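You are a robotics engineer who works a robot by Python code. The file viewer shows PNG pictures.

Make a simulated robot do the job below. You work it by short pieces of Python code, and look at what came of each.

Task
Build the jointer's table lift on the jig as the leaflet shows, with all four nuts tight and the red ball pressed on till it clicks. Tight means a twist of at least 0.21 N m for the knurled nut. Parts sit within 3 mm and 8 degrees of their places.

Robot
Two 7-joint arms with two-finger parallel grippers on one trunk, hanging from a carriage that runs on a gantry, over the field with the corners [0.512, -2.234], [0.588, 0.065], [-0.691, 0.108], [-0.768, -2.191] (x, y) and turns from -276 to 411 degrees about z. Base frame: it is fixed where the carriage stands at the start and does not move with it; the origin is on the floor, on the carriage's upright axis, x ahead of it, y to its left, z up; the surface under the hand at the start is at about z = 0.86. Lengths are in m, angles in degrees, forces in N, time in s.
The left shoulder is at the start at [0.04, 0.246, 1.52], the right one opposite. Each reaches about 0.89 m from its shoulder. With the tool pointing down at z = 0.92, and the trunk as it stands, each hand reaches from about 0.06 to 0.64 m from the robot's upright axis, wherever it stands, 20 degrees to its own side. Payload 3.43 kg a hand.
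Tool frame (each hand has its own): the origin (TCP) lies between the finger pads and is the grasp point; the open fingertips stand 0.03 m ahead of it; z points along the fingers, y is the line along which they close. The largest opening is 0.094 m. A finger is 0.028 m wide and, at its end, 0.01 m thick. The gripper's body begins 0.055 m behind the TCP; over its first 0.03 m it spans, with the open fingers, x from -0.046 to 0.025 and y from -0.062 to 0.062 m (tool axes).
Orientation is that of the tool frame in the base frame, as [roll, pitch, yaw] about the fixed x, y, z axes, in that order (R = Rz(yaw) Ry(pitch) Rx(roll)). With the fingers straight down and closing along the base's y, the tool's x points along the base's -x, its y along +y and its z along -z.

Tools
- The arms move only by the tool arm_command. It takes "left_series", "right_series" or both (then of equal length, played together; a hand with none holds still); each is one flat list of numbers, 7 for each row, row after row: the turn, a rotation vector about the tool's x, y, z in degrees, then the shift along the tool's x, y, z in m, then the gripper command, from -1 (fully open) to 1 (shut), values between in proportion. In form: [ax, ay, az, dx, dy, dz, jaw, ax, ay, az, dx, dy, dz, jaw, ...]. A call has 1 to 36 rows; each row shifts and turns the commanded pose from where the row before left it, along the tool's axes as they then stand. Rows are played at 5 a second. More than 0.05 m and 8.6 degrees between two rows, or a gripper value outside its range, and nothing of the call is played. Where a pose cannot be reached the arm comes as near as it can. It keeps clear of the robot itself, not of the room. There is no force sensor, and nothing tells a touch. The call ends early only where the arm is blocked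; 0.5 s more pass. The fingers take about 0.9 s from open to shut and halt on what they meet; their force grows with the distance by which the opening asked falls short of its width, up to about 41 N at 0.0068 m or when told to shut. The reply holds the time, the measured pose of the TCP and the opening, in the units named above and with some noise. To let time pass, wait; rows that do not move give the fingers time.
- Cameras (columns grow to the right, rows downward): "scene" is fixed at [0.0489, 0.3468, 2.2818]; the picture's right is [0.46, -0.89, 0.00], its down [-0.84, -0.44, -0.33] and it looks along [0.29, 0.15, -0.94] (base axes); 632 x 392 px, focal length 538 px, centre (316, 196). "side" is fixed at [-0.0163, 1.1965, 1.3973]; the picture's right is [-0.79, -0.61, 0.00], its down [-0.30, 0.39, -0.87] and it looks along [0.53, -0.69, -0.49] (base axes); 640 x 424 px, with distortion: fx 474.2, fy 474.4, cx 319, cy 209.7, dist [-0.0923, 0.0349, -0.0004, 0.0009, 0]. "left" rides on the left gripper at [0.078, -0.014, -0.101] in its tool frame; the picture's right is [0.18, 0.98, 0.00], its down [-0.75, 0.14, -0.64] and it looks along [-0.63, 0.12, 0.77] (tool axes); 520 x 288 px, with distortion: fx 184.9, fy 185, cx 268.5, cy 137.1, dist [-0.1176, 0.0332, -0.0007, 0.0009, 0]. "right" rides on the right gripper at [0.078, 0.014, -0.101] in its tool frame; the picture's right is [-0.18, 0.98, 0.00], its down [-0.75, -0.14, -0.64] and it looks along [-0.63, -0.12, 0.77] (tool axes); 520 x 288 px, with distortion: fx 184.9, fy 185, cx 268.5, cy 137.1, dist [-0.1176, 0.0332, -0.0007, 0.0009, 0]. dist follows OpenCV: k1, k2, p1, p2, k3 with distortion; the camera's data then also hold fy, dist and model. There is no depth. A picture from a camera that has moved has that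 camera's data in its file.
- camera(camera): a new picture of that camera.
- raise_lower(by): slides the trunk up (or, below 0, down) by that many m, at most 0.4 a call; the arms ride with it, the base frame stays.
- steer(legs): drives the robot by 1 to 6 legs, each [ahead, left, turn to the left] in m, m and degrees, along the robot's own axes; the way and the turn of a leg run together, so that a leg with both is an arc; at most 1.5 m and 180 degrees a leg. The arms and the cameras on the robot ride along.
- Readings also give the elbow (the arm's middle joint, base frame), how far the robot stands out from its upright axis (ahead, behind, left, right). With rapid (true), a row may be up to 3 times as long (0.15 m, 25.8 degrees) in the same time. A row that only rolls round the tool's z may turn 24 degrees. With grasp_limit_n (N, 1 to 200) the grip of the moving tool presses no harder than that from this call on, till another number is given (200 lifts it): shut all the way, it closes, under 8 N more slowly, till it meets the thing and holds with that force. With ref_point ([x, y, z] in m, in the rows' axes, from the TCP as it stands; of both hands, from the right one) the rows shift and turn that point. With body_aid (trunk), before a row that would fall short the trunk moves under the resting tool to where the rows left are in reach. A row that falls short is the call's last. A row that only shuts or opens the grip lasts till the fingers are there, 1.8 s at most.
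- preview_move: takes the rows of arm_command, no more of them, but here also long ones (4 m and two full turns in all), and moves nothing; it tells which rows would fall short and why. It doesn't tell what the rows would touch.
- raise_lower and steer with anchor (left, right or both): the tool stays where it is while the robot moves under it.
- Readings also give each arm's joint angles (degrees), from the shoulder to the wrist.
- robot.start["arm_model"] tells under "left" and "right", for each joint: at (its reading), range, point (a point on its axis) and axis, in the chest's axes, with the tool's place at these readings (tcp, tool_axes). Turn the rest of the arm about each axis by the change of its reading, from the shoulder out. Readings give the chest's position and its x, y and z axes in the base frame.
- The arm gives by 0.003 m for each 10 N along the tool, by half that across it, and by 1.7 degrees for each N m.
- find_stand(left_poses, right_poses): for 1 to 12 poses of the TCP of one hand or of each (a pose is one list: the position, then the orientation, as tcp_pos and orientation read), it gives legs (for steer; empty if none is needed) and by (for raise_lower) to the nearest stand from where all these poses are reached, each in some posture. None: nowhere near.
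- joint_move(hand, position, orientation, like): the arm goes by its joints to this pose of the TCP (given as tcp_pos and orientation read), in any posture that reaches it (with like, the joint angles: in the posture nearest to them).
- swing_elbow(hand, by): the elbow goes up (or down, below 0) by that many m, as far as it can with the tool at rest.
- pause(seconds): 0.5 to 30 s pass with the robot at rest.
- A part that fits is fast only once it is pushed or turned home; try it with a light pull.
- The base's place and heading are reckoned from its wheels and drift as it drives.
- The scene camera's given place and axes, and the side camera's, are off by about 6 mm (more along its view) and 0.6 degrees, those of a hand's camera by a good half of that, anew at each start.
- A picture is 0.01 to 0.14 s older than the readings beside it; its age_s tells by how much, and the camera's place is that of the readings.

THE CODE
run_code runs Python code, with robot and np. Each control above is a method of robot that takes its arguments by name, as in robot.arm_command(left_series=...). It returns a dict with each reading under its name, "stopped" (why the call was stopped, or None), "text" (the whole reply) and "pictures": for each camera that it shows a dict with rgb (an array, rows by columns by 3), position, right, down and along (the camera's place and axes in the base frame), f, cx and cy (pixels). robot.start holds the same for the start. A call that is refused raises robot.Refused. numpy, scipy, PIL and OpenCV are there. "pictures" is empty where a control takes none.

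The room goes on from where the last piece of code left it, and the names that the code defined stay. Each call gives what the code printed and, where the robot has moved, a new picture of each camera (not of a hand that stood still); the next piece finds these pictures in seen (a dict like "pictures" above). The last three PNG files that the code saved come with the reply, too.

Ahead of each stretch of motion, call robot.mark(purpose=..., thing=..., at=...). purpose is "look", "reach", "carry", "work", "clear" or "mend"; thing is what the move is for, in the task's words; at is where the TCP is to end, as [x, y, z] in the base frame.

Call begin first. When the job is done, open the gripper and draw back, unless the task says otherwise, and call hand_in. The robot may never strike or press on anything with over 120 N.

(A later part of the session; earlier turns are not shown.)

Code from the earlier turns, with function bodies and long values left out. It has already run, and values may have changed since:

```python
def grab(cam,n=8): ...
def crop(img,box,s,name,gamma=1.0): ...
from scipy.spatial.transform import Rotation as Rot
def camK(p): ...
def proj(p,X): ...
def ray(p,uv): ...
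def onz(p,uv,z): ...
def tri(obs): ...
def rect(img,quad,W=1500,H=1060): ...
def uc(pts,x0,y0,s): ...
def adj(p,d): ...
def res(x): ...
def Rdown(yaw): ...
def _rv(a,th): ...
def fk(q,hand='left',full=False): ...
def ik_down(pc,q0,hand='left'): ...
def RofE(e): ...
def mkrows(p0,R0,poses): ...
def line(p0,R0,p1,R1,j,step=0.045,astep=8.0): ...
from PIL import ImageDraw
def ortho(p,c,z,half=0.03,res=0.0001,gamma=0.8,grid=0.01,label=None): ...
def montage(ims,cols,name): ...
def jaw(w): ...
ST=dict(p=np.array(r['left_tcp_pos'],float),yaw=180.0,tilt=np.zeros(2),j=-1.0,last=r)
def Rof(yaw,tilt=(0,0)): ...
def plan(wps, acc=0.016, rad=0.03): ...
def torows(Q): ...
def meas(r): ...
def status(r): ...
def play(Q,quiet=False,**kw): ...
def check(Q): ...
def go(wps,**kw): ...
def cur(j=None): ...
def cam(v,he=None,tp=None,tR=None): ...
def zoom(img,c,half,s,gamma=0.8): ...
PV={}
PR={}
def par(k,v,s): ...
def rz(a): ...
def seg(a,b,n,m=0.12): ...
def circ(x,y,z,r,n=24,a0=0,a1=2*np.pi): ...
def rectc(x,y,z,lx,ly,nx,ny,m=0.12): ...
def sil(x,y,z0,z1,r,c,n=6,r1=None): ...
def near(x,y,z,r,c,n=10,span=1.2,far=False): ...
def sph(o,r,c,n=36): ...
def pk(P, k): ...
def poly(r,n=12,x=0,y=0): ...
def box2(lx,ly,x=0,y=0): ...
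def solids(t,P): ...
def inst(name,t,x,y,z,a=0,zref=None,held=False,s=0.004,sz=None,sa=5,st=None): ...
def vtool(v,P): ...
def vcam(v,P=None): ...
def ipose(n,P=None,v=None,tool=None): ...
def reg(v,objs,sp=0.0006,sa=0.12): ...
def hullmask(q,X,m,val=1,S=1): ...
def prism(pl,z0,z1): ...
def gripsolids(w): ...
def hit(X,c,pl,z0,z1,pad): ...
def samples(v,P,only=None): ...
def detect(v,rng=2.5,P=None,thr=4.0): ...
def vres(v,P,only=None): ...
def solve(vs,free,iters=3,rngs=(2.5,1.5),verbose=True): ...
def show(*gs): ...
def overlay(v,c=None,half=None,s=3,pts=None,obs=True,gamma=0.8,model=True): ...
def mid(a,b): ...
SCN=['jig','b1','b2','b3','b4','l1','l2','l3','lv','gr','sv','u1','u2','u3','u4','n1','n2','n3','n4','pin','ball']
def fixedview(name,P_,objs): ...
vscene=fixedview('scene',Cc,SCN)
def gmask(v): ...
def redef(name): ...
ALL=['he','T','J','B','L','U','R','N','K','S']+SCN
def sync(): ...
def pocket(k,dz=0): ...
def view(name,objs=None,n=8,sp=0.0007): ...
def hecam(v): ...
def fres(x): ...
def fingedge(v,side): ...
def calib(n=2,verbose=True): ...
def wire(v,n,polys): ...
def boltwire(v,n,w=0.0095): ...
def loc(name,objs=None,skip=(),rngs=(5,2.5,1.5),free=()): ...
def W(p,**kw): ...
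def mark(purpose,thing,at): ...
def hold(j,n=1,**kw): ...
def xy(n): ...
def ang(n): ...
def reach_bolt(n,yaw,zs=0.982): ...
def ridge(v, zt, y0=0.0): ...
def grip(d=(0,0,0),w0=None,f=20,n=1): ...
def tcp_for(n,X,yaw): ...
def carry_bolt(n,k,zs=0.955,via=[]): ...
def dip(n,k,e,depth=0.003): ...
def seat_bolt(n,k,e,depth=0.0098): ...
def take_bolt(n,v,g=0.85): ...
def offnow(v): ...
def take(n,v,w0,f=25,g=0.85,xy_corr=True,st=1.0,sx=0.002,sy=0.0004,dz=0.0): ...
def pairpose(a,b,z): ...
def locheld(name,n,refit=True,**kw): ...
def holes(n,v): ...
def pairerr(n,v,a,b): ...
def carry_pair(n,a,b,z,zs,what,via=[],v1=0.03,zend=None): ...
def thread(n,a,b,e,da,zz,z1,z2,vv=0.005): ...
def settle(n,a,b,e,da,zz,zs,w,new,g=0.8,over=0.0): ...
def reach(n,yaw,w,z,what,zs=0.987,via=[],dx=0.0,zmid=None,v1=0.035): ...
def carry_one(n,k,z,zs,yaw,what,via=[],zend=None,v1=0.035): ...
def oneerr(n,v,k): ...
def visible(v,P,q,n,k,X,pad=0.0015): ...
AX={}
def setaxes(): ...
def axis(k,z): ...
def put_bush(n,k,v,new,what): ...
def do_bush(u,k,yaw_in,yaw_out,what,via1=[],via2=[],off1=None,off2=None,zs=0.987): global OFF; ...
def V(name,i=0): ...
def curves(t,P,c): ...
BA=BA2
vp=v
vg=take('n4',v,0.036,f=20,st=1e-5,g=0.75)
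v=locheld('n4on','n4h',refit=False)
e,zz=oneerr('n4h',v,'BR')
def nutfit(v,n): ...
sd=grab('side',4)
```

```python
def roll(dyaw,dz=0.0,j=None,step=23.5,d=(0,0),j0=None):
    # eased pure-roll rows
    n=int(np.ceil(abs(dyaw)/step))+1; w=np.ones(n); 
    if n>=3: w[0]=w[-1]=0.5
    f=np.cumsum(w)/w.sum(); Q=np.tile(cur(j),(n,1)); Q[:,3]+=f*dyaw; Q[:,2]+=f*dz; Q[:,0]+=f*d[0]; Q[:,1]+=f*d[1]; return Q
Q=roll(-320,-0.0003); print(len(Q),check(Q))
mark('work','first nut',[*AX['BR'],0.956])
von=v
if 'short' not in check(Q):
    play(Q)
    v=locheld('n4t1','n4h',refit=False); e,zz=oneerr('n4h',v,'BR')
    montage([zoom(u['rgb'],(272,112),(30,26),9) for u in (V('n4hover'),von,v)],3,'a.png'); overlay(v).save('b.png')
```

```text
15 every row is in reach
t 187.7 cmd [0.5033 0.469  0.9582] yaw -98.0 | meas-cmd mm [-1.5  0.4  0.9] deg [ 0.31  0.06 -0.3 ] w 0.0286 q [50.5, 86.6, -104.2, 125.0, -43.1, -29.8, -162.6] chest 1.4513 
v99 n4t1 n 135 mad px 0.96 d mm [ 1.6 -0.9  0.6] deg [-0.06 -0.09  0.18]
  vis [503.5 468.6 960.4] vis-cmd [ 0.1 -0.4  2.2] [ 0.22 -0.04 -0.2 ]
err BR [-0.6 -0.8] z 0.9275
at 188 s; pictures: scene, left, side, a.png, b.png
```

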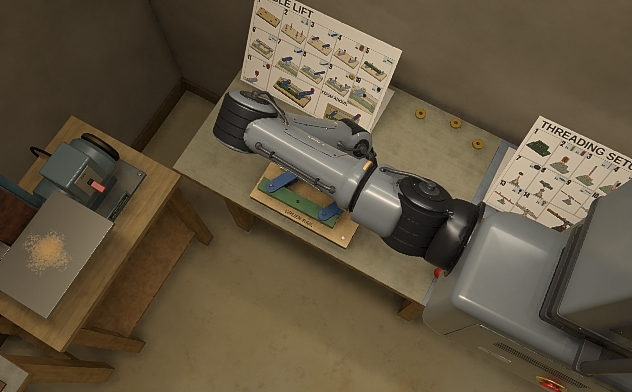

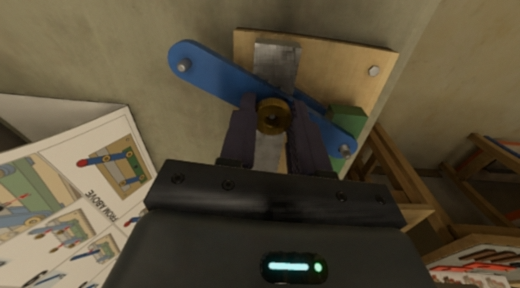

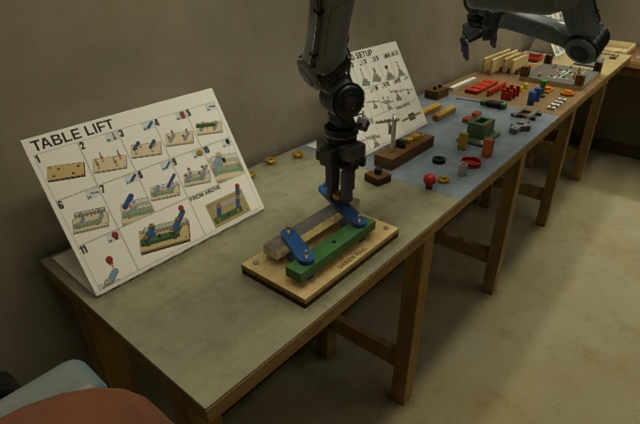

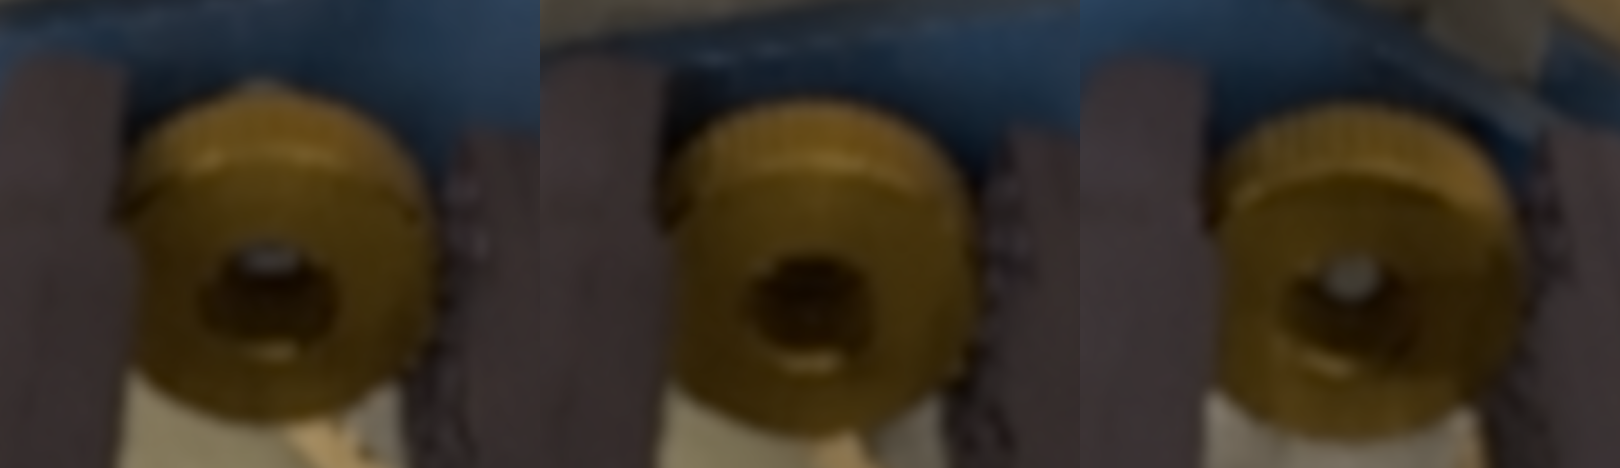

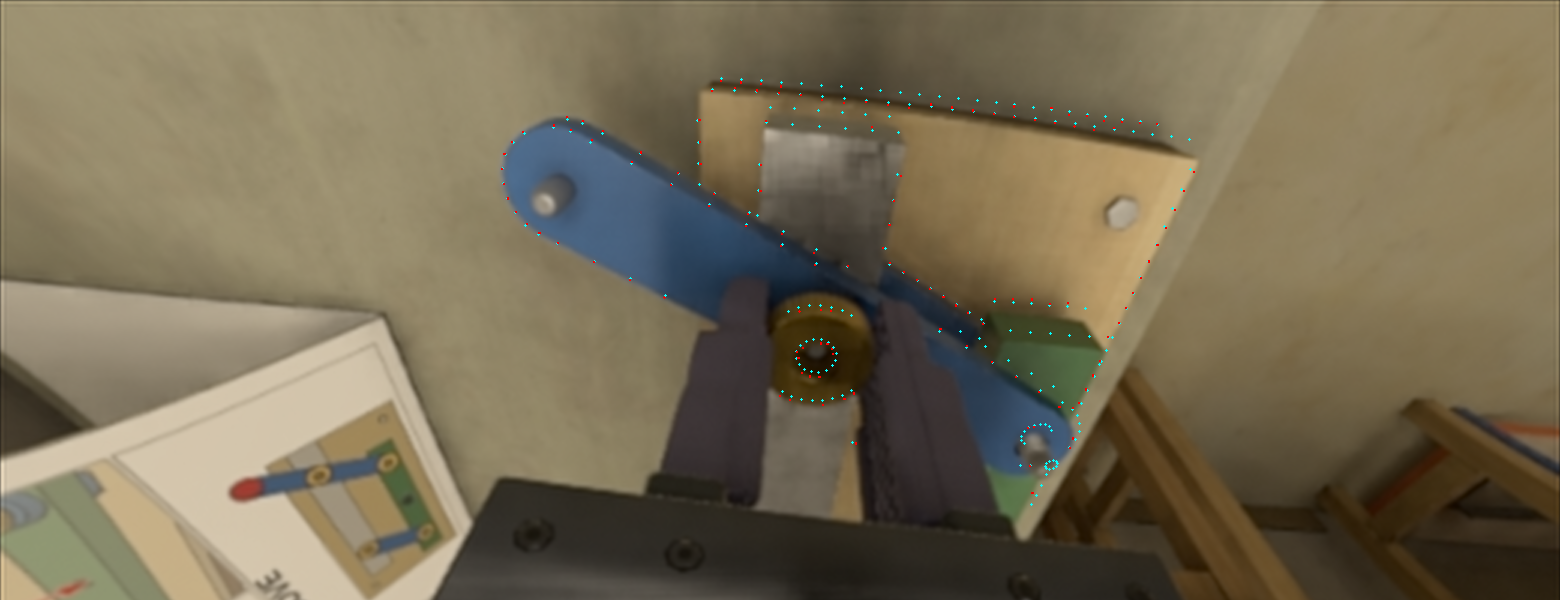

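```python
def relax(v,sa=3.0):
    k=v['id']; PR[k+'.a']=(0,np.radians(sa)); best=None
    for a0 in (-3,-1.5,0,1.5,3):
        for c in 'xyzuv': PV[k+'.'+c]=0
        PV[k+'.a']=np.radians(a0); solve([v],[k],iters=2,rngs=(4,2),verbose=False)
        r0=vres(v,PV); sc=sum((np.abs(r0[q]*v['obs'][q][3])<0.5).sum() for q in r0)
        if best is None or sc>best[0]: best=(sc,{c:PV[k+'.'+c] for c in 'xyzuva'})
    for c in best[1]: PV[k+'.'+c]=best[1][c]
    solve([v],[k],iters=2,rngs=(1.5,)); tp,tR=vtool(v,PV); print('  vis',(tp*1000).round(1),'vis-cmd',((tp-v['cmd'][:3])*1000).round(1),Rot.from_matrix(tR@Rof(v['cmd'][3]).T).as_rotvec(degrees=True).round(2))
relax(v); overlay(v,(272,95),(130,75),5).save('a.png')
```

```text
v99 n4t1 n 155 mad px 0.63 d mm [ 1.  -1.3 -0.6] deg [-0.11 -0.01  2.55]
  vis [502.9 468.2 959.2] vis-cmd [-0.5 -0.8  1. ] [0.17 0.04 2.17]
at 188 s; pictures: a.png
```

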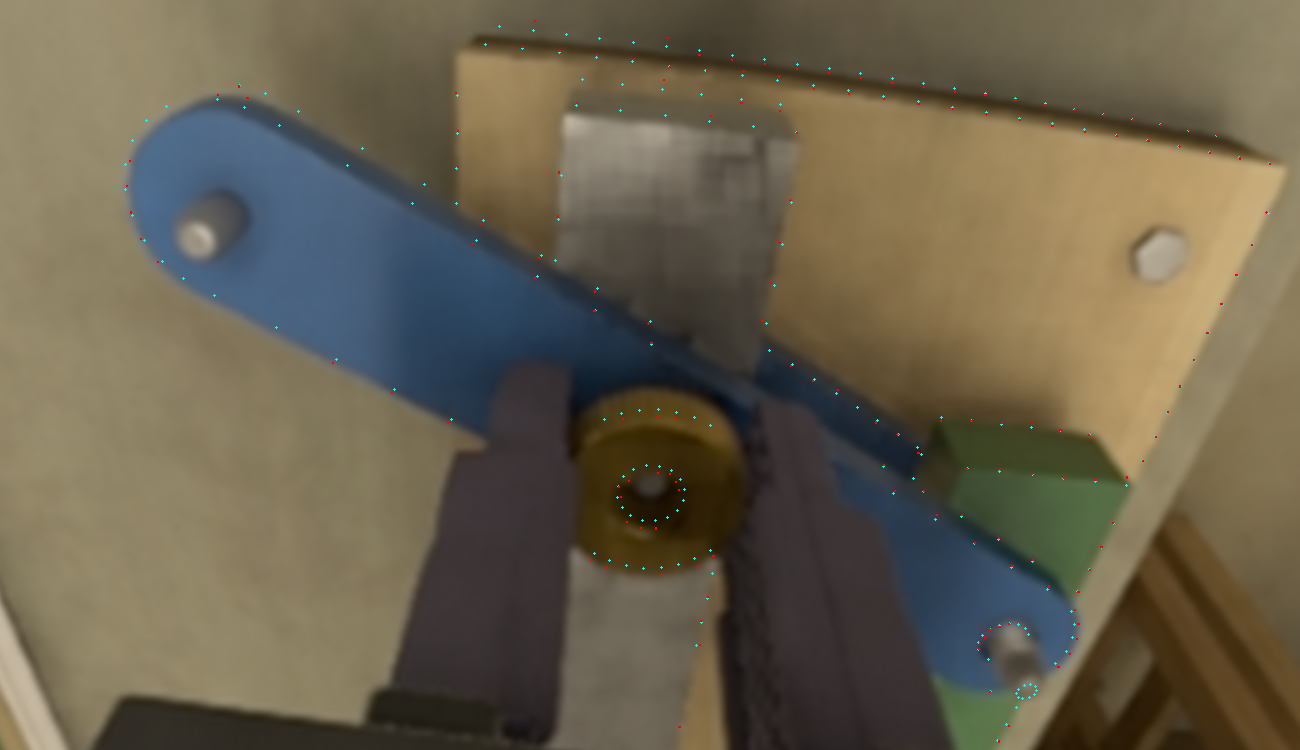

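```python
def score(v):
    r0=vres(v,PV); return sum((np.abs(r0[q]*v['obs'][q][3])<0.45).sum() for q in r0)
def relax(v,sa=3.0,a0s=(0,),sh=0.002):
    k=v['id']; PR[k+'.a']=(0,np.radians(sa)); best=None
    for c in 'xy': PR[k+'.'+c]=(0,0.002)
    for a0 in a0s:
      for dx,dy in ((0,0),(sh,0),(-sh,0),(0,sh),(0,-sh)):
        for c in 'xyzuv': PV[k+'.'+c]=0
        PV[k+'.x']=dx;PV[k+'.y']=dy
        PV[k+'.a']=np.radians(a0); solve([v],[k],iters=2,rngs=(4,3,2),verbose=False); sc=score(v)
        if best is None or sc>best[0]: best=(sc,{c:PV[k+'.'+c] for c in 'xyzuva'})
    for c in best[1]: PV[k+'.'+c]=best[1][c]
    solve([v],[k],iters=2,rngs=(1.5,)); tp,tR=vtool(v,PV); print('  vis',(tp*1000).round(1),'vis-cmd',((tp-v['cmd'][:3])*1000).round(1),Rot.from_matrix(tR@Rof(v['cmd'][3]).T).as_rotvec(degrees=True).round(2))
v['skip']|={'n4h'}
relax(v,a0s=(0,1.5,3)); overlay(v,(272,95),(130,75),5).save('a.png'); print(v['given']['age_s'])
```

```text
v99 n4t1 n 157 mad px 0.24 d mm [ 1.3 -2.3 -0.2] deg [-0.07 -0.01  2.01]
  vis [503.1 467.1 959.7] vis-cmd [-0.2 -1.9  1.5] [0.21 0.04 1.63]
0.138
at 188 s; pictures: a.png
```

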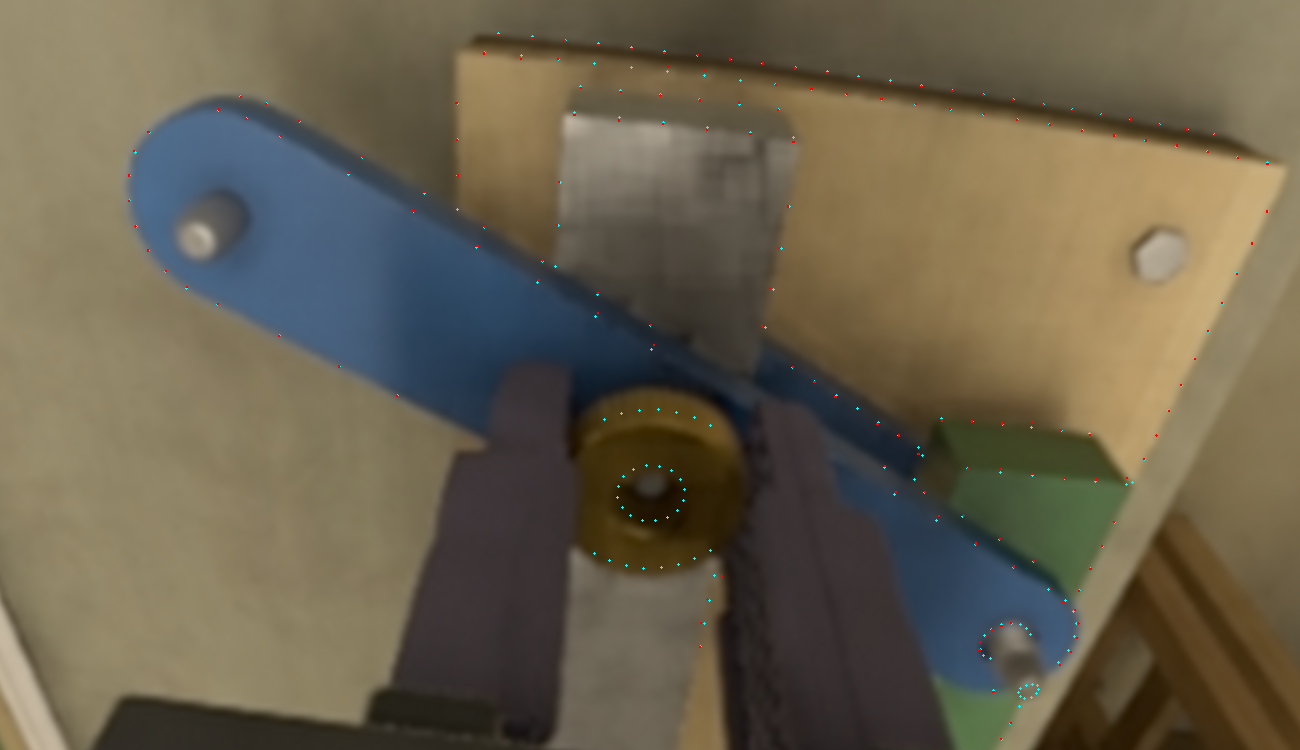

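```python
def opening(w): return jaw(w)
def unwind(dyaw,dz=0.0,d=(0,0),w=0.038):
    Q=np.vstack([cur(jaw(w))[None],roll(dyaw,dz,j=jaw(w),d=d)]); Q=np.vstack([Q,Q[-1:]]); return play(Q)
def nutloc(name,N,k,sa=1.0):
    v=view(name); v['occ']=[N]; v['objs']=[n for n in v['objs'] if n!=N]; relax(v,sa,a0s=(0,),sh=0.0015); v['occ']=[]
    u=dict(v); u['objs']=[N]; u['skip']={(N,'hole')}; par(N+'.x',AX[k][0],0.0004);par(N+'.y',AX[k][1],0.0004); PR[N+'.z']=(PV[N+'.z'],0.003)
    solve([u],[N],iters=3,rngs=(3.5,2,1.5),verbose=False); show(N); return v,u
inst('NBR','nut',*AX['BR'],0.927); SCN.append('NBR')
unwind(320,0.0035,d=(0.0003,0.0003))
v,u=nutloc('n4r1','NBR','BR')
overlay(u,(272,105),(42,34),10,pts=[axis('BR',0.9365)]).save('a.png')
```

```text
t 191.7 cmd [0.5036 0.4693 0.9617] yaw 222.0 | meas-cmd mm [-0.5 -2.1  1.6] deg [-0.02 -0.28 -0.2 ] w 0.0377 q [35.1, 87.1, -87.8, 125.5, -44.0, -29.8, 157.3] chest 1.4513 
v100 n4r1 n 319 mad px 0.23 d mm [ 0.2 -1.3 -1.3] deg [-0.07 -0.05 -1.18]
  vis [503.5 466.  962.1] vis-cmd [-0.1 -3.3  0.4] [-0.03 -0.24 -1.37]
NBR x=502.62(0.30) y=468.08(0.31) z=928.67(0.54)
at 192 s; pictures: scene, left, side, a.png
```

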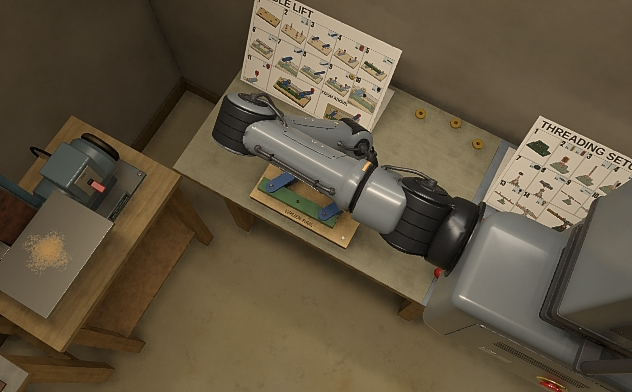

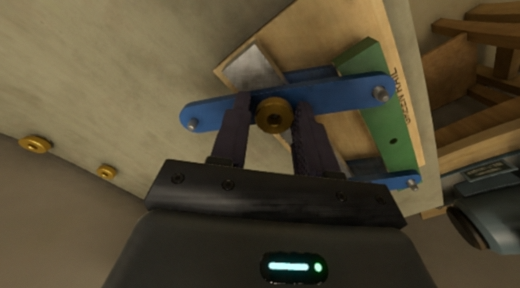

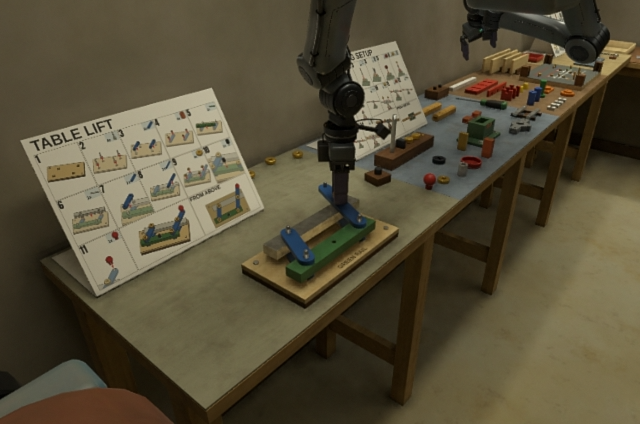

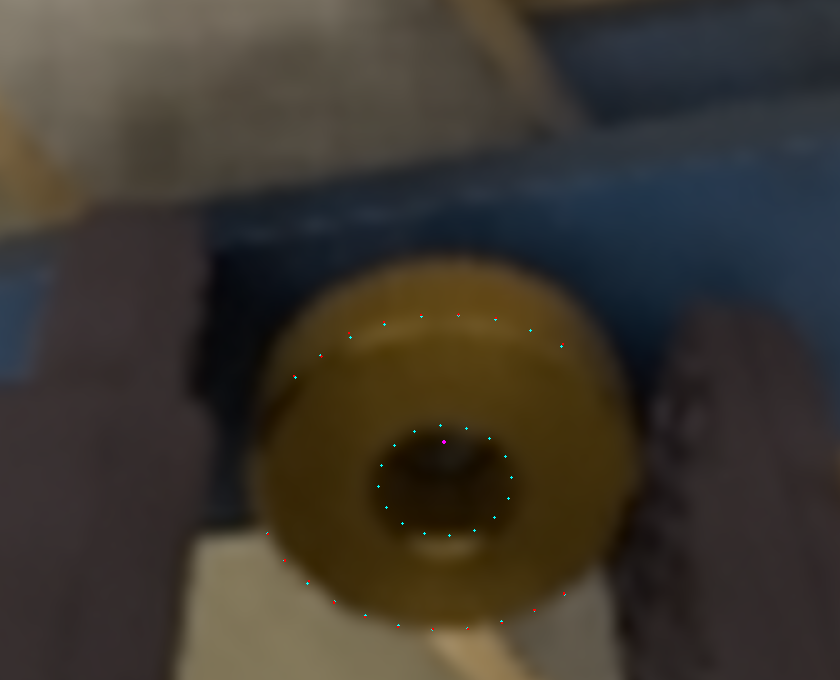

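```python
def roll(dyaw,dz=0.0,j=None,step=23.5,d=(0,0)):
    ends=np.array([0.5]),np.array([0.6,0.22,0.04]); n=max(0,int(np.ceil(abs(dyaw)/step-ends[0].sum()-ends[1].sum())))
    w=np.r_[ends[0],np.ones(n),ends[1]]; f=np.cumsum(w)/w.sum(); Q=np.tile(cur(j),(len(w),1)); Q[:,3]+=f*dyaw; Q[:,2]+=f*dz; Q[:,0]+=f*d[0]; Q[:,1]+=f*d[1]; return Q
def unwind(dyaw,dz=0.0,d=(0,0),w=0.040):
    return play(np.vstack([cur(jaw(w))[None],roll(dyaw,dz,j=jaw(w),d=d)]))
def stroke(v,k,dyaw=-320,dz=-0.002,f=20,g=0.85,z0=0.0):
    tp,tR=vtool(v,PV); d=(axis(k,tp[2])-tp)*g; d[2]=z0
    a=cur(); a[:3]+=d; a[6]=jaw(0.034); b=a.copy(); b[6]=1
    Q=roll(dyaw,dz,j=1); Q[:,:3]+=d; Q=np.vstack([a,b,Q]); t=check(Q); assert 'short' not in t,t
    return play(Q,grasp_limit_n=f)
stroke(v,'BR')
v,u=nutloc('n4t2','NBR','BR')
overlay(u,(272,105),(42,34),10,pts=[axis('BR',0.9365)]).save('a.png')
```

```text
t 196.3 cmd [0.5029 0.4711 0.9597] yaw -98.0 | meas-cmd mm [-0.4 -1.7  0.6] deg [-0.09  0.11 -0.  ] w 0.0291 q [28.8, 87.1, -81.4, 124.8, -44.1, -29.2, -163.2] chest 1.4513 
v101 n4t2 n 159 mad px 0.24 d mm [ 1.1 -1.4 -0.4] deg [-0.05  0.02 -0.06]
  vis [503.1 467.8 960.5] vis-cmd [ 0.3 -3.3  0.8] [-0.19  0.15 -0.06]
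NBR x=502.80(0.31) y=468.06(0.38) z=927.29(0.57)
at 196 s; pictures: scene, left, side, a.png
```

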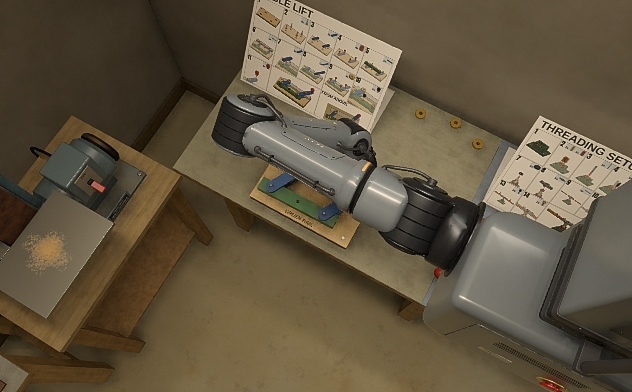

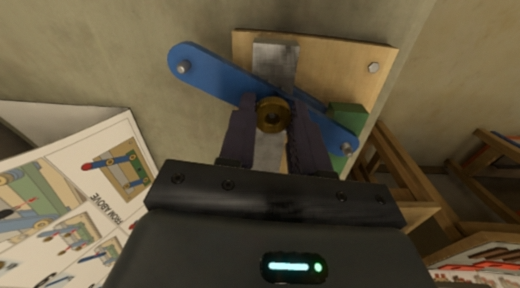

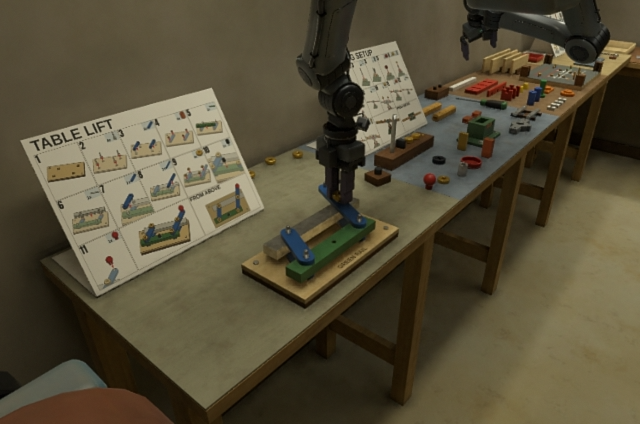

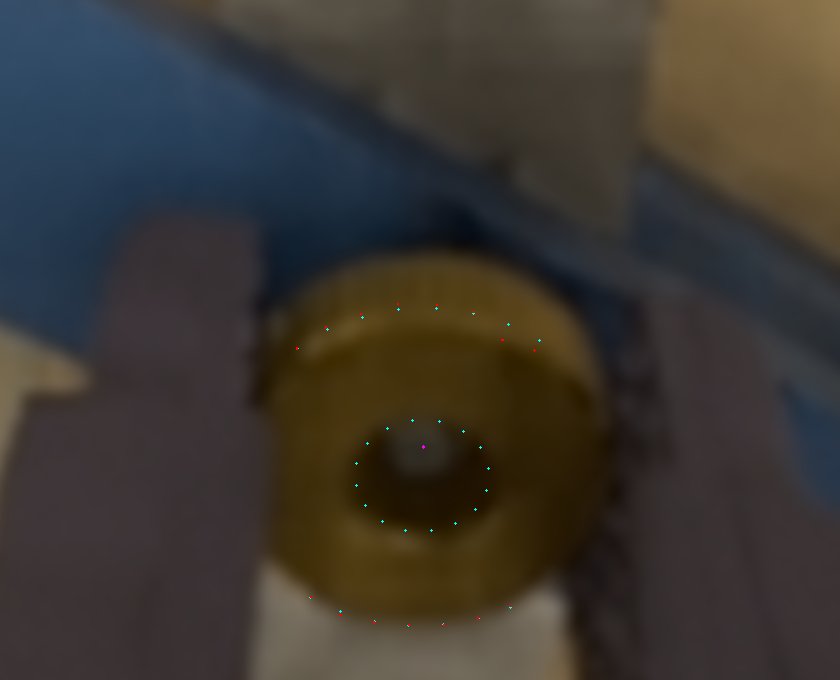

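```python
LOG=[]
def cycle(N,k,tag,dyaw=320,dz=-0.0015,f=20,up=0.0003):
    unwind(dyaw,up)
    v,u=nutloc(tag+'r',N,k,0.3); z0=vtool(v,PV)[0][2]; n0=PV[N+'.z']; a0=Rot.from_matrix(vtool(v,PV)[1]@Rof(ST['yaw']).T).as_rotvec(degrees=True)[2]
    stroke(v,k,-dyaw,dz,f)
    v,u=nutloc(tag+'t',N,k,0.3); z1=vtool(v,PV)[0][2]; a1=Rot.from_matrix(vtool(v,PV)[1]@Rof(ST['yaw']).T).as_rotvec(degrees=True)[2]
    LOG.append((tag,round(z0*1000,1),round(z1*1000,1),round(n0*1000,1),round(PV[N+'.z']*1000,1),round(a0,2),round(a1,2))); print('>>',LOG[-1])
    return v,u,overlay(u,(272,110),(30,26),8,pts=[axis(k,0.9365)])
ims=[]
for i in (3,4):
    v,u,im=cycle('NBR','BR','n4_%d'%i); ims.append(im)
    if LOG[-1][-1]>0.5: break
montage(ims,2,'a.png')
```

```text
t 200.8 cmd [0.5029 0.4711 0.96  ] yaw 222.0 | meas-cmd mm [ 0.2 -1.6  0.2] deg [ 0.06 -0.22 -0.3 ] w 0.0402 q [18.1, 87.2, -70.8, 125.0, -43.8, -29.6, 156.0] chest 1.4513 
v102 n4_3r n 291 mad px 0.22 d mm [-0.7 -1.3  0.2] deg [-0.04 -0.02  0.09]
  vis [502.6 468.4 960.6] vis-cmd [-0.2 -2.7  0.6] [-0.01 -0.27 -0.22]
NBR x=502.58(0.27) y=468.12(0.33) z=927.32(0.53)
t 206.2 cmd [0.5028 0.4708 0.9585] yaw -98.0 | meas-cmd mm [ 0.1 -2.8 -0.1] deg [-0.03 -0.2  -0.  ] w 0.0285 q [16.1, 86.8, -68.7, 124.7, -44.2, -29.8, -163.8] chest 1.4513 
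v103 n4_3t n 153 mad px 0.22 d mm [ 0.1 -1.4 -0.2] deg [-0.05  0.03 -0.06]
  vis [502.7 467.  958.7] vis-cmd [-0.1 -3.8  0.2] [-0.09 -0.11 -0.11]
NBR x=502.56(0.34) y=468.17(0.38) z=926.29(0.58)
>> ('n4_3', np.float64(960.6), np.float64(958.7), np.float64(927.3), np.float64(926.3), np.float64(-0.22), np.float64(-0.11))
t 211.1 cmd [0.5028 0.4708 0.9588] yaw 222.0 | meas-cmd mm [ 0.5 -2.3 -0.4] deg [ 0.13 -0.15 -0.2 ] w 0.0396 q [7.5, 86.5, -59.8, 124.7, -44.6, -30.1, 155.8] chest 1.4513 
v104 n4_4r n 288 mad px 0.19 d mm [ 0.4 -0.4  0.8] deg [-0.03 -0.05  0.  ]
  vis [503.4 468.1 959.3] vis-cmd [ 0.6 -2.7  0.5] [ 0.06 -0.22 -0.24]
NBR x=502.53(0.28) y=468.15(0.33) z=925.99(0.53)
t 216.1 cmd [0.5022 0.4708 0.9573] yaw -98.0 | meas-cmd mm [-0.7 -1.8 -0.5] deg [-0.25 -0.37 -0.3 ] w 0.0291 q [7.9, 86.9, -61.0, 124.6, -43.2, -29.8, -165.0] chest 1.4513 
v105 n4_4t n 154 mad px 0.19 d mm [ 0.2 -1.3 -0.4] deg [-0.02  0.03  0.27]
  vis [502.2 467.2 957.5] vis-cmd [ 0.  -3.6  0.2] [-0.36 -0.36 -0.06]
NBR x=502.61(0.31) y=468.08(0.37) z=925.17(0.57)
>> ('n4_4', np.float64(959.3), np.float64(957.5), np.float64(926.0), np.float64(925.2), np.float64(-0.24), np.float64(-0.06))
at 216 s; pictures: scene, left, side, a.png
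```

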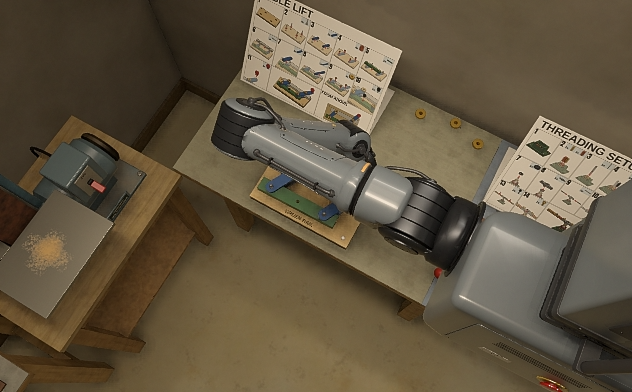

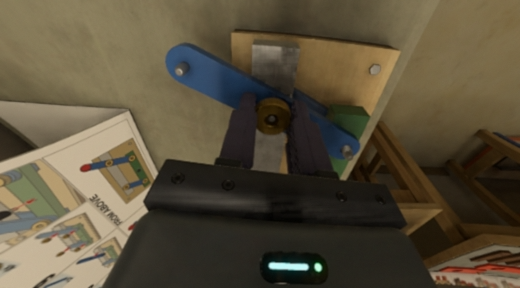

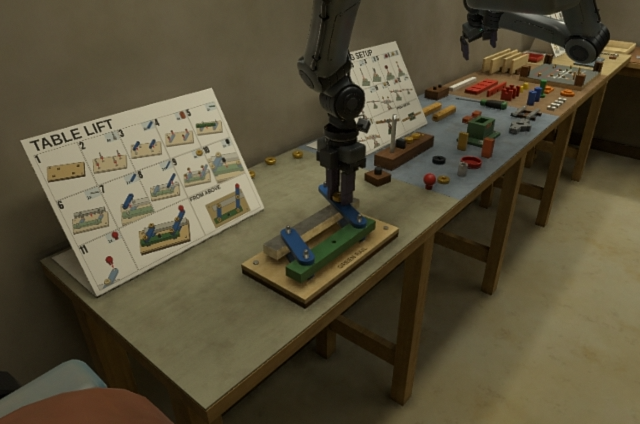

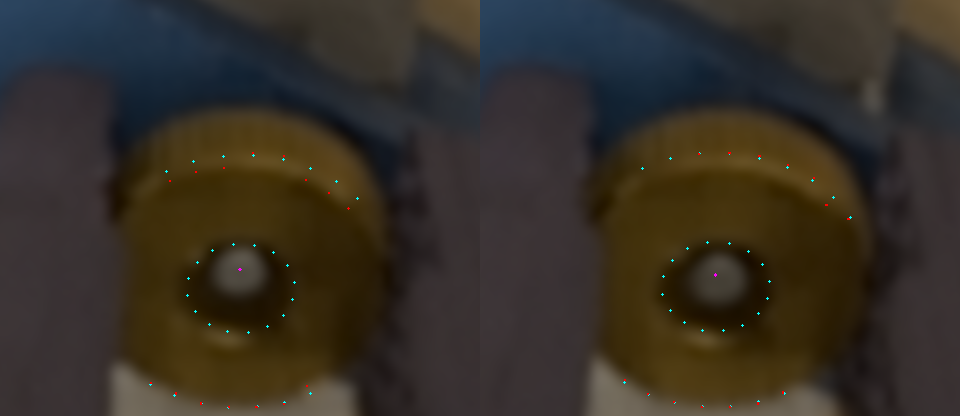

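```python
v,u,im=cycle('NBR','BR','n4_5',dz=-0.0012,up=0.001); im.save('a.png')
```

```text
t 220.4 cmd [0.5022 0.4708 0.9583] yaw 222.0 | meas-cmd mm [-0.4 -0.5 -0.2] deg [-0.   0.   0.1] w 0.0403 q [0.7, 86.2, -52.7, 124.6, -45.1, -30.1, 155.9] chest 1.4513 
v106 n4_5r n 286 mad px 0.20 d mm [ 0.1 -1.1 -0.1] deg [-0.05 -0.03 -0.28]
  vis [502.1 468.7 958.3] vis-cmd [-0.1 -2.1 -0. ] [ 0.02 -0.01 -0.18]
NBR x=502.50(0.27) y=468.15(0.33) z=924.62(0.54)
t 225.2 cmd [0.5026 0.4703 0.9571] yaw -98.0 | meas-cmd mm [ 0.2 -1.5  0.7] deg [-0.01 -0.1   0.3 ] w 0.029 q [3.8, 86.2, -56.0, 124.5, -44.8, -30.1, -163.9] chest 1.4526 
v107 n4_5t n 147 mad px 0.22 d mm [ 1.4 -1.8 -0.8] deg [-0.07  0.01  0.15]
  vis [502.8 467.4 957.8] vis-cmd [ 0.2 -2.9  0.7] [-0.08 -0.01  0.49]
NBR x=502.72(0.32) y=468.09(0.38) z=923.98(0.60)
>> ('n4_5', np.float64(958.3), np.float64(957.8), np.float64(924.6), np.float64(924.0), np.float64(-0.18), np.float64(0.49))
at 225 s; pictures: scene, side, a.png
```

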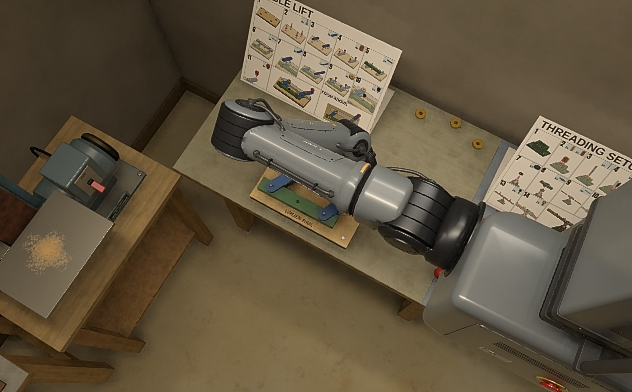

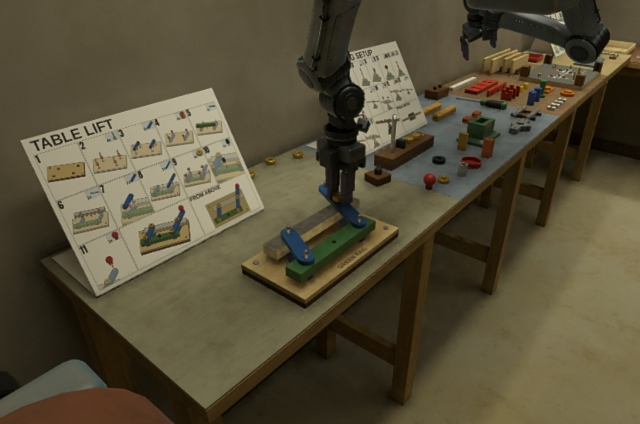

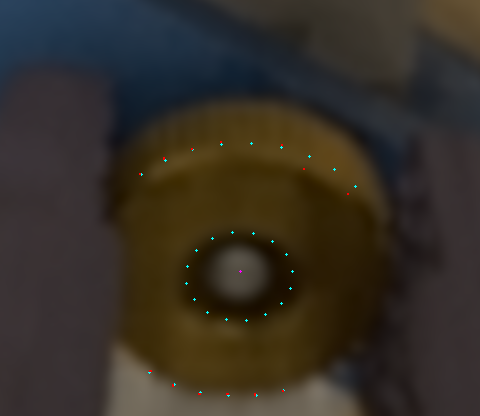

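```python
v,u,im=cycle('NBR','BR','n4_6',dyaw=90,dz=0.0,f=32,up=0.0); im.save('a.png')
```

```text
t 227.7 cmd [0.5026 0.4703 0.9571] yaw -8.0 | meas-cmd mm [-0.7 -2.6 -0.7] deg [-0.21 -0.07 -0.2 ] w 0.0401 q [1.7, 85.9, -53.9, 124.3, -45.0, -30.1, -74.5] chest 1.4526 
v108 n4_6r n 363 mad px 0.26 d mm [ 1.8  0.1 -0.1] deg [-0.02  0.05 -0.06]
  vis [503.6 468.3 956.2] vis-cmd [ 1.  -2.  -0.9] [-0.2  -0.06 -0.23]
NBR x=502.58(0.35) y=468.64(0.17) z=923.87(0.52)
t 230.4 cmd [0.5017 0.4701 0.9571] yaw -98.0 | meas-cmd mm [ 1.2 -1.8 -0.5] deg [-0.03 -0.2   0.5 ] w 0.0288 q [2.6, 86.3, -55.1, 124.5, -44.3, -30.2, -164.0] chest 1.4525 
v109 n4_6t n 145 mad px 0.29 d mm [ 0.2 -1.3  0.6] deg [-0.1   0.02  0.78]
  vis [502.7 467.3 957.2] vis-cmd [ 0.9 -2.9  0.2] [-0.15 -0.17  1.27]
NBR x=502.80(0.30) y=468.11(0.37) z=924.09(0.57)
>> ('n4_6', np.float64(956.2), np.float64(957.2), np.float64(923.9), np.float64(924.1), np.float64(-0.23), np.float64(1.27))
at 230 s; pictures: scene, side, a.png
```

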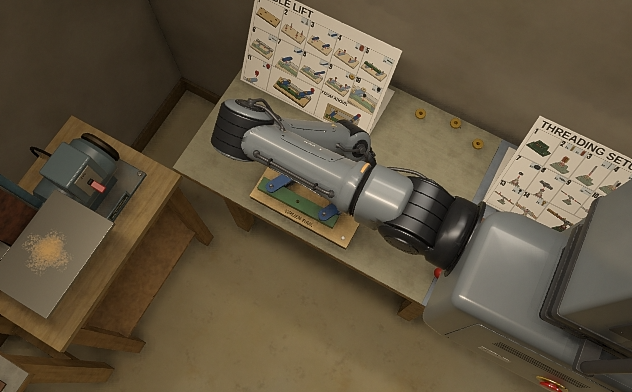

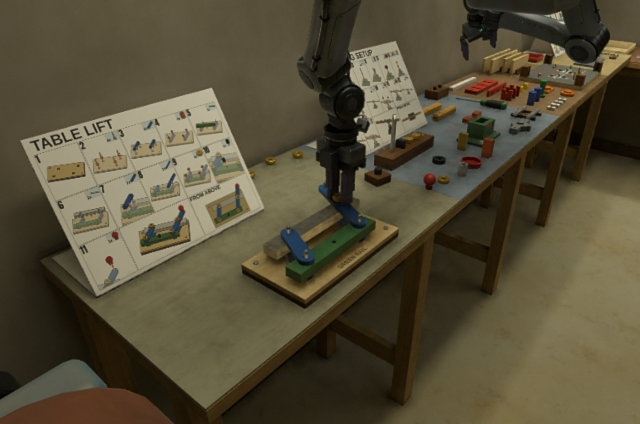

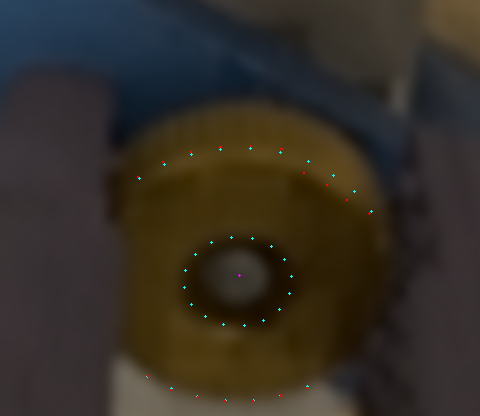

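```python
sc=vcam(vscene); im=zoom(vscene['rgb'],(200,100),(60,45),10,0.6); d=ImageDraw.Draw(im); x0,y0,s_=im.info['o']
for X_,col in ((0.90,(255,0,0)),(0.95,(0,255,0)),(1.0,(0,128,255))):
    P_=proj(sc,np.c_[np.full(30,X_),np.linspace(0.9,1.6,30),np.zeros(30)])
    for u_,w_ in (P_-[x0,y0]+.5)*s_: d.ellipse([u_-2,w_-2,u_+2,w_+2],fill=col)
im.save('a.png')
ortho(sc,(0.86,0.33),0.8585,(0.12,0.25),0.0004,gamma=0.7,grid=0.02).save('b.png')
```

```text
at 230 s; pictures: a.png, b.png
```

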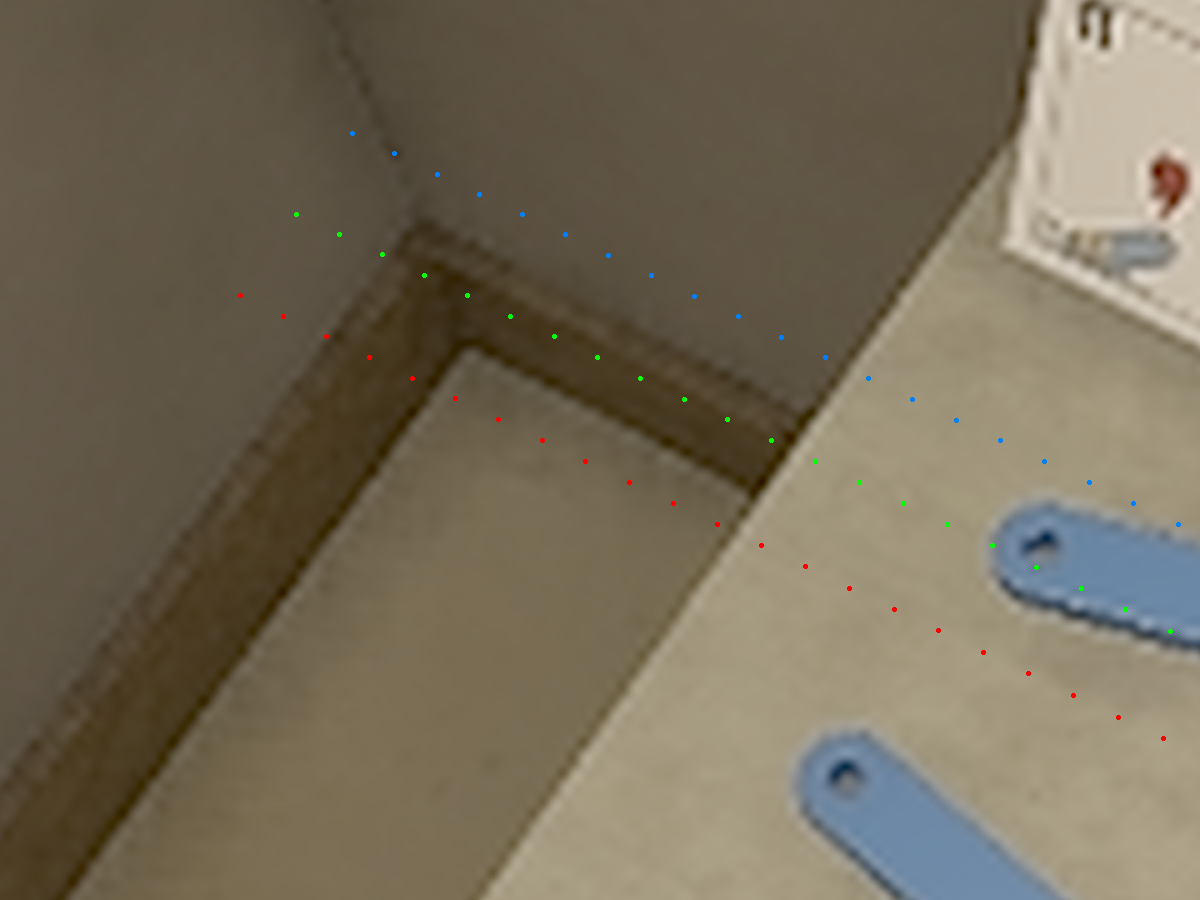

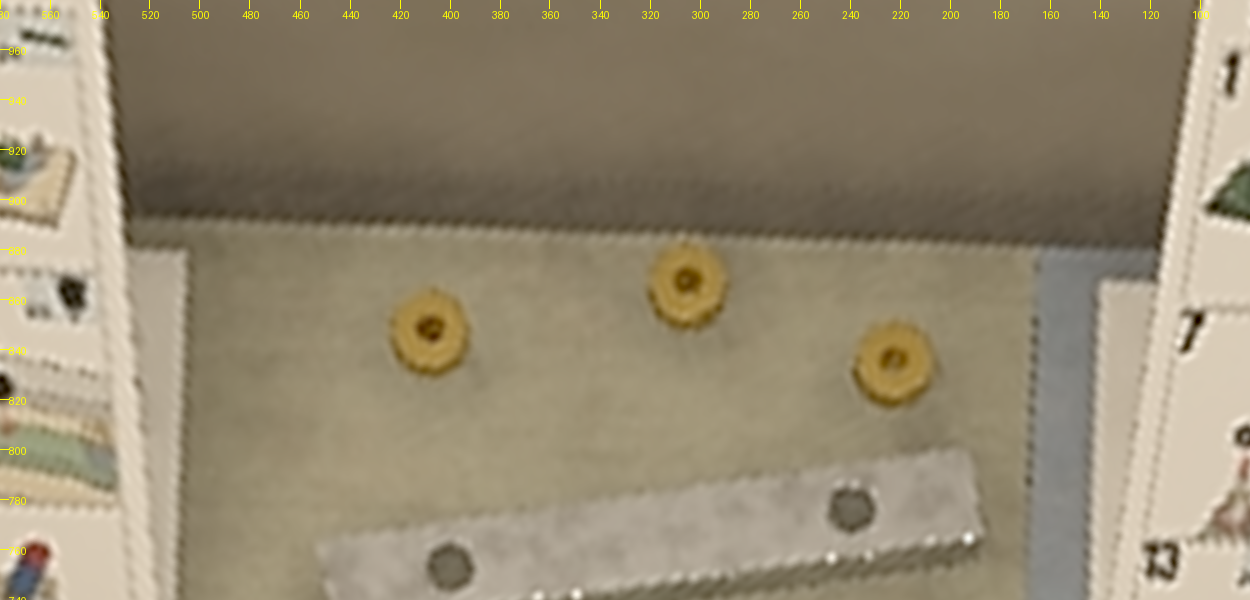

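```python
import inspect
def plan(wps,acc=0.016,rad=0.03):
    S=[np.r_[ST['p'],ST['yaw'],ST['tilt'],ST['j']]];V=[];Rr=[]
    for w in wps:
        s=S[-1].copy()
        if 'p' in w: s[:3]=w['p']
        if 'z' in w: s[2]=w['z']
        if 'd' in w: s[:3]+=w['d']
        if 'yaw' in w: s[3]=w['yaw']
        if 'tilt' in w: s[4:6]=w['tilt']
        if 'w' in w: s[6]=jaw(w['w'])
        if 'j' in w: s[6]=w['j']
        S.append(s);V.append(w.get('v',0.045));Rr.append(w.get('r',rad))
    amax=22.0 if np.ptp(np.array(S)[:,4:6],axis=0).max()<1e-9 else 8.0
    def ln(d): return max(np.linalg.norm(d[...,:3]),np.linalg.norm(d[...,3:6])*0.045/amax,1e-6)
    L=[ln(S[i+1]-S[i]) for i in range(len(V))]
    pts=[S[0]];vs=[V[0]]
    for i in range(len(V)):
        a,b=S[i],S[i+1]
        r1=min(Rr[i],L[i]*0.5,L[i+1]*0.5) if i<len(V)-1 else 0
        st=pts[-1]; en=b+(a-b)*r1/L[i]
        for t in np.linspace(0,1,60)[1:]: pts.append(st+(en-st)*t); vs.append(V[i])
        if r1>0:
            nx=b+(S[i+2]-b)*r1/L[i+1]
            for t in np.linspace(0,1,30)[1:]: pts.append((1-t)**2*en+2*t*(1-t)*b+t*t*nx); vs.append(min(V[i]+(V[i+1]-V[i])*t,max(0.012,np.sqrt(acc*r1*1.5))))
    pts=np.array(pts);vs=np.array(vs,float); ds=np.array([ln(d) for d in np.diff(pts,axis=0)])
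    vs[0]=min(vs[0],0.006);vs[-1]=min(vs[-1],0.004)
    for i in range(len(ds)): vs[i+1]=min(vs[i+1],np.sqrt(vs[i]**2+2*acc*ds[i]))
    for i in range(len(ds)-1,-1,-1): vs[i]=min(vs[i],np.sqrt(vs[i+1]**2+2*acc*ds[i]))
    t=np.r_[0,np.cumsum(2*ds/(vs[1:]+vs[:-1]))]; n=int(max(1,np.ceil(t[-1]-0.02)))
    tt=np.linspace(0,t[-1],n+1)[1:]
    return np.stack([np.interp(tt,t,pts[:,k]) for k in range(7)],1)
ALL.append('NBR'); par('NBR.z',0.9237,0.0005)
mark('clear','first nut',[*AX['BR'],0.987]); hold(jaw(0.046),quiet=True)
OFF=np.array([0.0005,-0.0015,0.0])
t=xy('n1'); mark('reach','second nut',[*t,0.893])
go([dict(z=0.987,v=0.03,r=0.012),W([0.62,0.42,0.995],yaw=70,r=0.05),W([0.76,0.40,0.98],yaw=176,r=0.04),W([*t,0.935],yaw=178,v=0.03)])
v=loc('n1hover'); solve([v],[v['id'],'n1'],iters=2,rngs=(2,1.5),verbose=False); show('n1'); print(ST['last']['left_elbow'])
```

```text
Traceback (most recent call last):
  File "code87", line 38, in <module>
    go([dict(z=0.987,v=0.03,r=0.012),W([0.62,0.42,0.995],yaw=70,r=0.05),W([0.76,0.40,0.98],yaw=176,r=0.04),W([*t,0.935],yaw=178,v=0.03)])
    ~~^^^^^^^^^^^^^^^^^^^^^^^^^^^^^^^^^^^^^^^^^^^^^^^^^^^^^^^^^^^^^^^^^^^^^^^^^^^^^^^^^^^^^^^^^^^^^^^^^^^^^^^^^^^^^^^^^^^^^^^^^^^^^^^^^^^
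  File "code12", line 57, in go
    return play(Q,**kw)
  File "code12", line 47, in play
    q=Q[k:k+36]; r=robot.arm_command(left_series=torows(q),**kw)
                   ~~~~~~~~~~~~~~~~~^^^^^^^^^^^^^^^^^^^^^^^^^^^^
Refused: row 3 steps farther than a row can; nothing moved
at 231 s; pictures: scene, left, side
```

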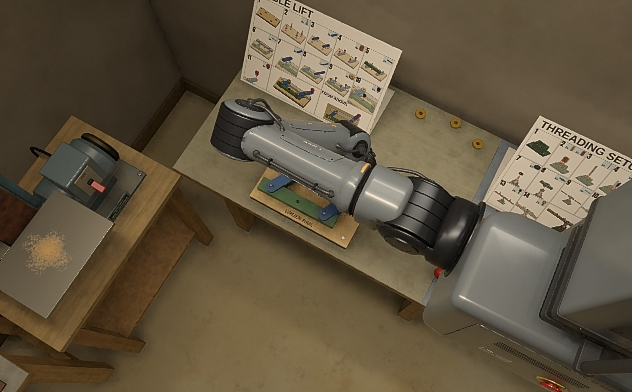

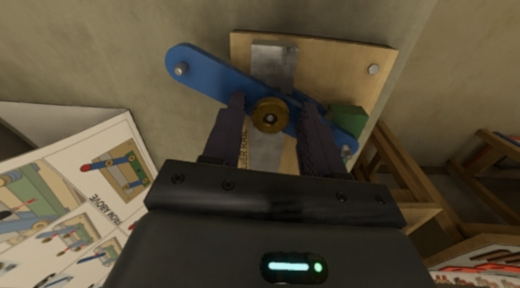

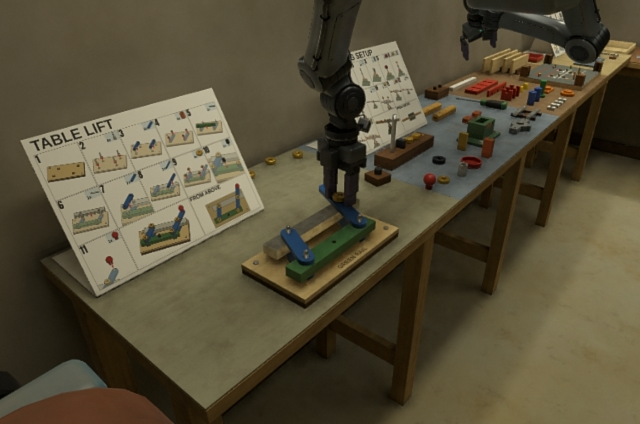

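```python
AMAX=[8.2]
def plan(wps,acc=0.016,rad=0.03,amax=None):
    amax=amax or AMAX[0]
    S=[np.r_[ST['p'],ST['yaw'],ST['tilt'],ST['j']]];V=[];Rr=[]
    for w in wps:
        s=S[-1].copy()
        if 'p' in w: s[:3]=w['p']
        if 'z' in w: s[2]=w['z']
        if 'd' in w: s[:3]+=w['d']
        if 'yaw' in w: s[3]=w['yaw']
        if 'tilt' in w: s[4:6]=w['tilt']
        if 'w' in w: s[6]=jaw(w['w'])
        if 'j' in w: s[6]=w['j']
        S.append(s);V.append(w.get('v',0.045));Rr.append(w.get('r',rad))
    def ln(d): return max(np.linalg.norm(d[...,:3]),np.linalg.norm(d[...,3:6])*0.045/amax,1e-6)
    L=[ln(S[i+1]-S[i]) for i in range(len(V))]
    pts=[S[0]];vs=[V[0]]
    for i in range(len(V)):
        a,b=S[i],S[i+1]
        r1=min(Rr[i],L[i]*0.5,L[i+1]*0.5) if i<len(V)-1 else 0
        st=pts[-1]; en=b+(a-b)*r1/L[i]
        for t in np.linspace(0,1,60)[1:]: pts.append(st+(en-st)*t); vs.append(V[i])
        if r1>0:
            nx=b+(S[i+2]-b)*r1/L[i+1]
            for t in np.linspace(0,1,30)[1:]: pts.append((1-t)**2*en+2*t*(1-t)*b+t*t*nx); vs.append(min(V[i]+(V[i+1]-V[i])*t,max(0.012,np.sqrt(acc*r1*1.5))))
    pts=np.array(pts);vs=np.array(vs,float); ds=np.array([ln(d) for d in np.diff(pts,axis=0)])
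    vs[0]=min(vs[0],0.006);vs[-1]=min(vs[-1],0.004)
    for i in range(len(ds)): vs[i+1]=min(vs[i+1],np.sqrt(vs[i]**2+2*acc*ds[i]))
    for i in range(len(ds)-1,-1,-1): vs[i]=min(vs[i],np.sqrt(vs[i+1]**2+2*acc*ds[i]))
    t=np.r_[0,np.cumsum(2*ds/(vs[1:]+vs[:-1]))]; n=int(max(1,np.ceil(t[-1]-0.02)))
    tt=np.linspace(0,t[-1],n+1)[1:]
    return np.stack([np.interp(tt,t,pts[:,k]) for k in range(7)],1)
def gofast(wps):
    Q=plan(wps,amax=18.0); t=check(Q); print(len(Q),'rows',t); assert 'short' not in t and len(Q)<=36
    return play(Q,rapid=True)
t=xy('n1'); mark('reach','second nut',[*t,0.893])
gofast([dict(z=0.990,v=0.025,r=0.008),W([0.62,0.42,0.995],yaw=70,r=0.05),W([0.76,0.40,0.98],yaw=176,r=0.04),W([*t,0.935],yaw=178,v=0.03)])
v=loc('n1hover'); solve([v],[v['id'],'n1'],iters=2,rngs=(2,1.5),verbose=False); show('n1'); print(ST['last']['left_elbow'])
```

```text
23 rows every row is in reach
t 236.5 cmd [0.8408 0.4092 0.935 ] yaw 178.0 | meas-cmd mm [ 0.9 -2.9 -0.8] deg [-0.  -0.  -0.2] w 0.0452 q [57.1, 37.0, -76.3, 57.9, -69.6, -17.8, 102.2] chest 1.4514 
v110 n1hover n 149 mad px 0.43 d mm [-0.5 -0.   0. ] deg [ 0.08 -0.   -0.11]
  vis [840.9 406.2 934. ] vis-cmd [ 0.1 -3.1 -1. ] [ 0.05 -0.01 -0.32]
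n1 x=841.12(0.32) y=407.93(0.35)
[0.5899, 0.4922, 1.3024]
at 236 s; pictures: scene, left, side
```

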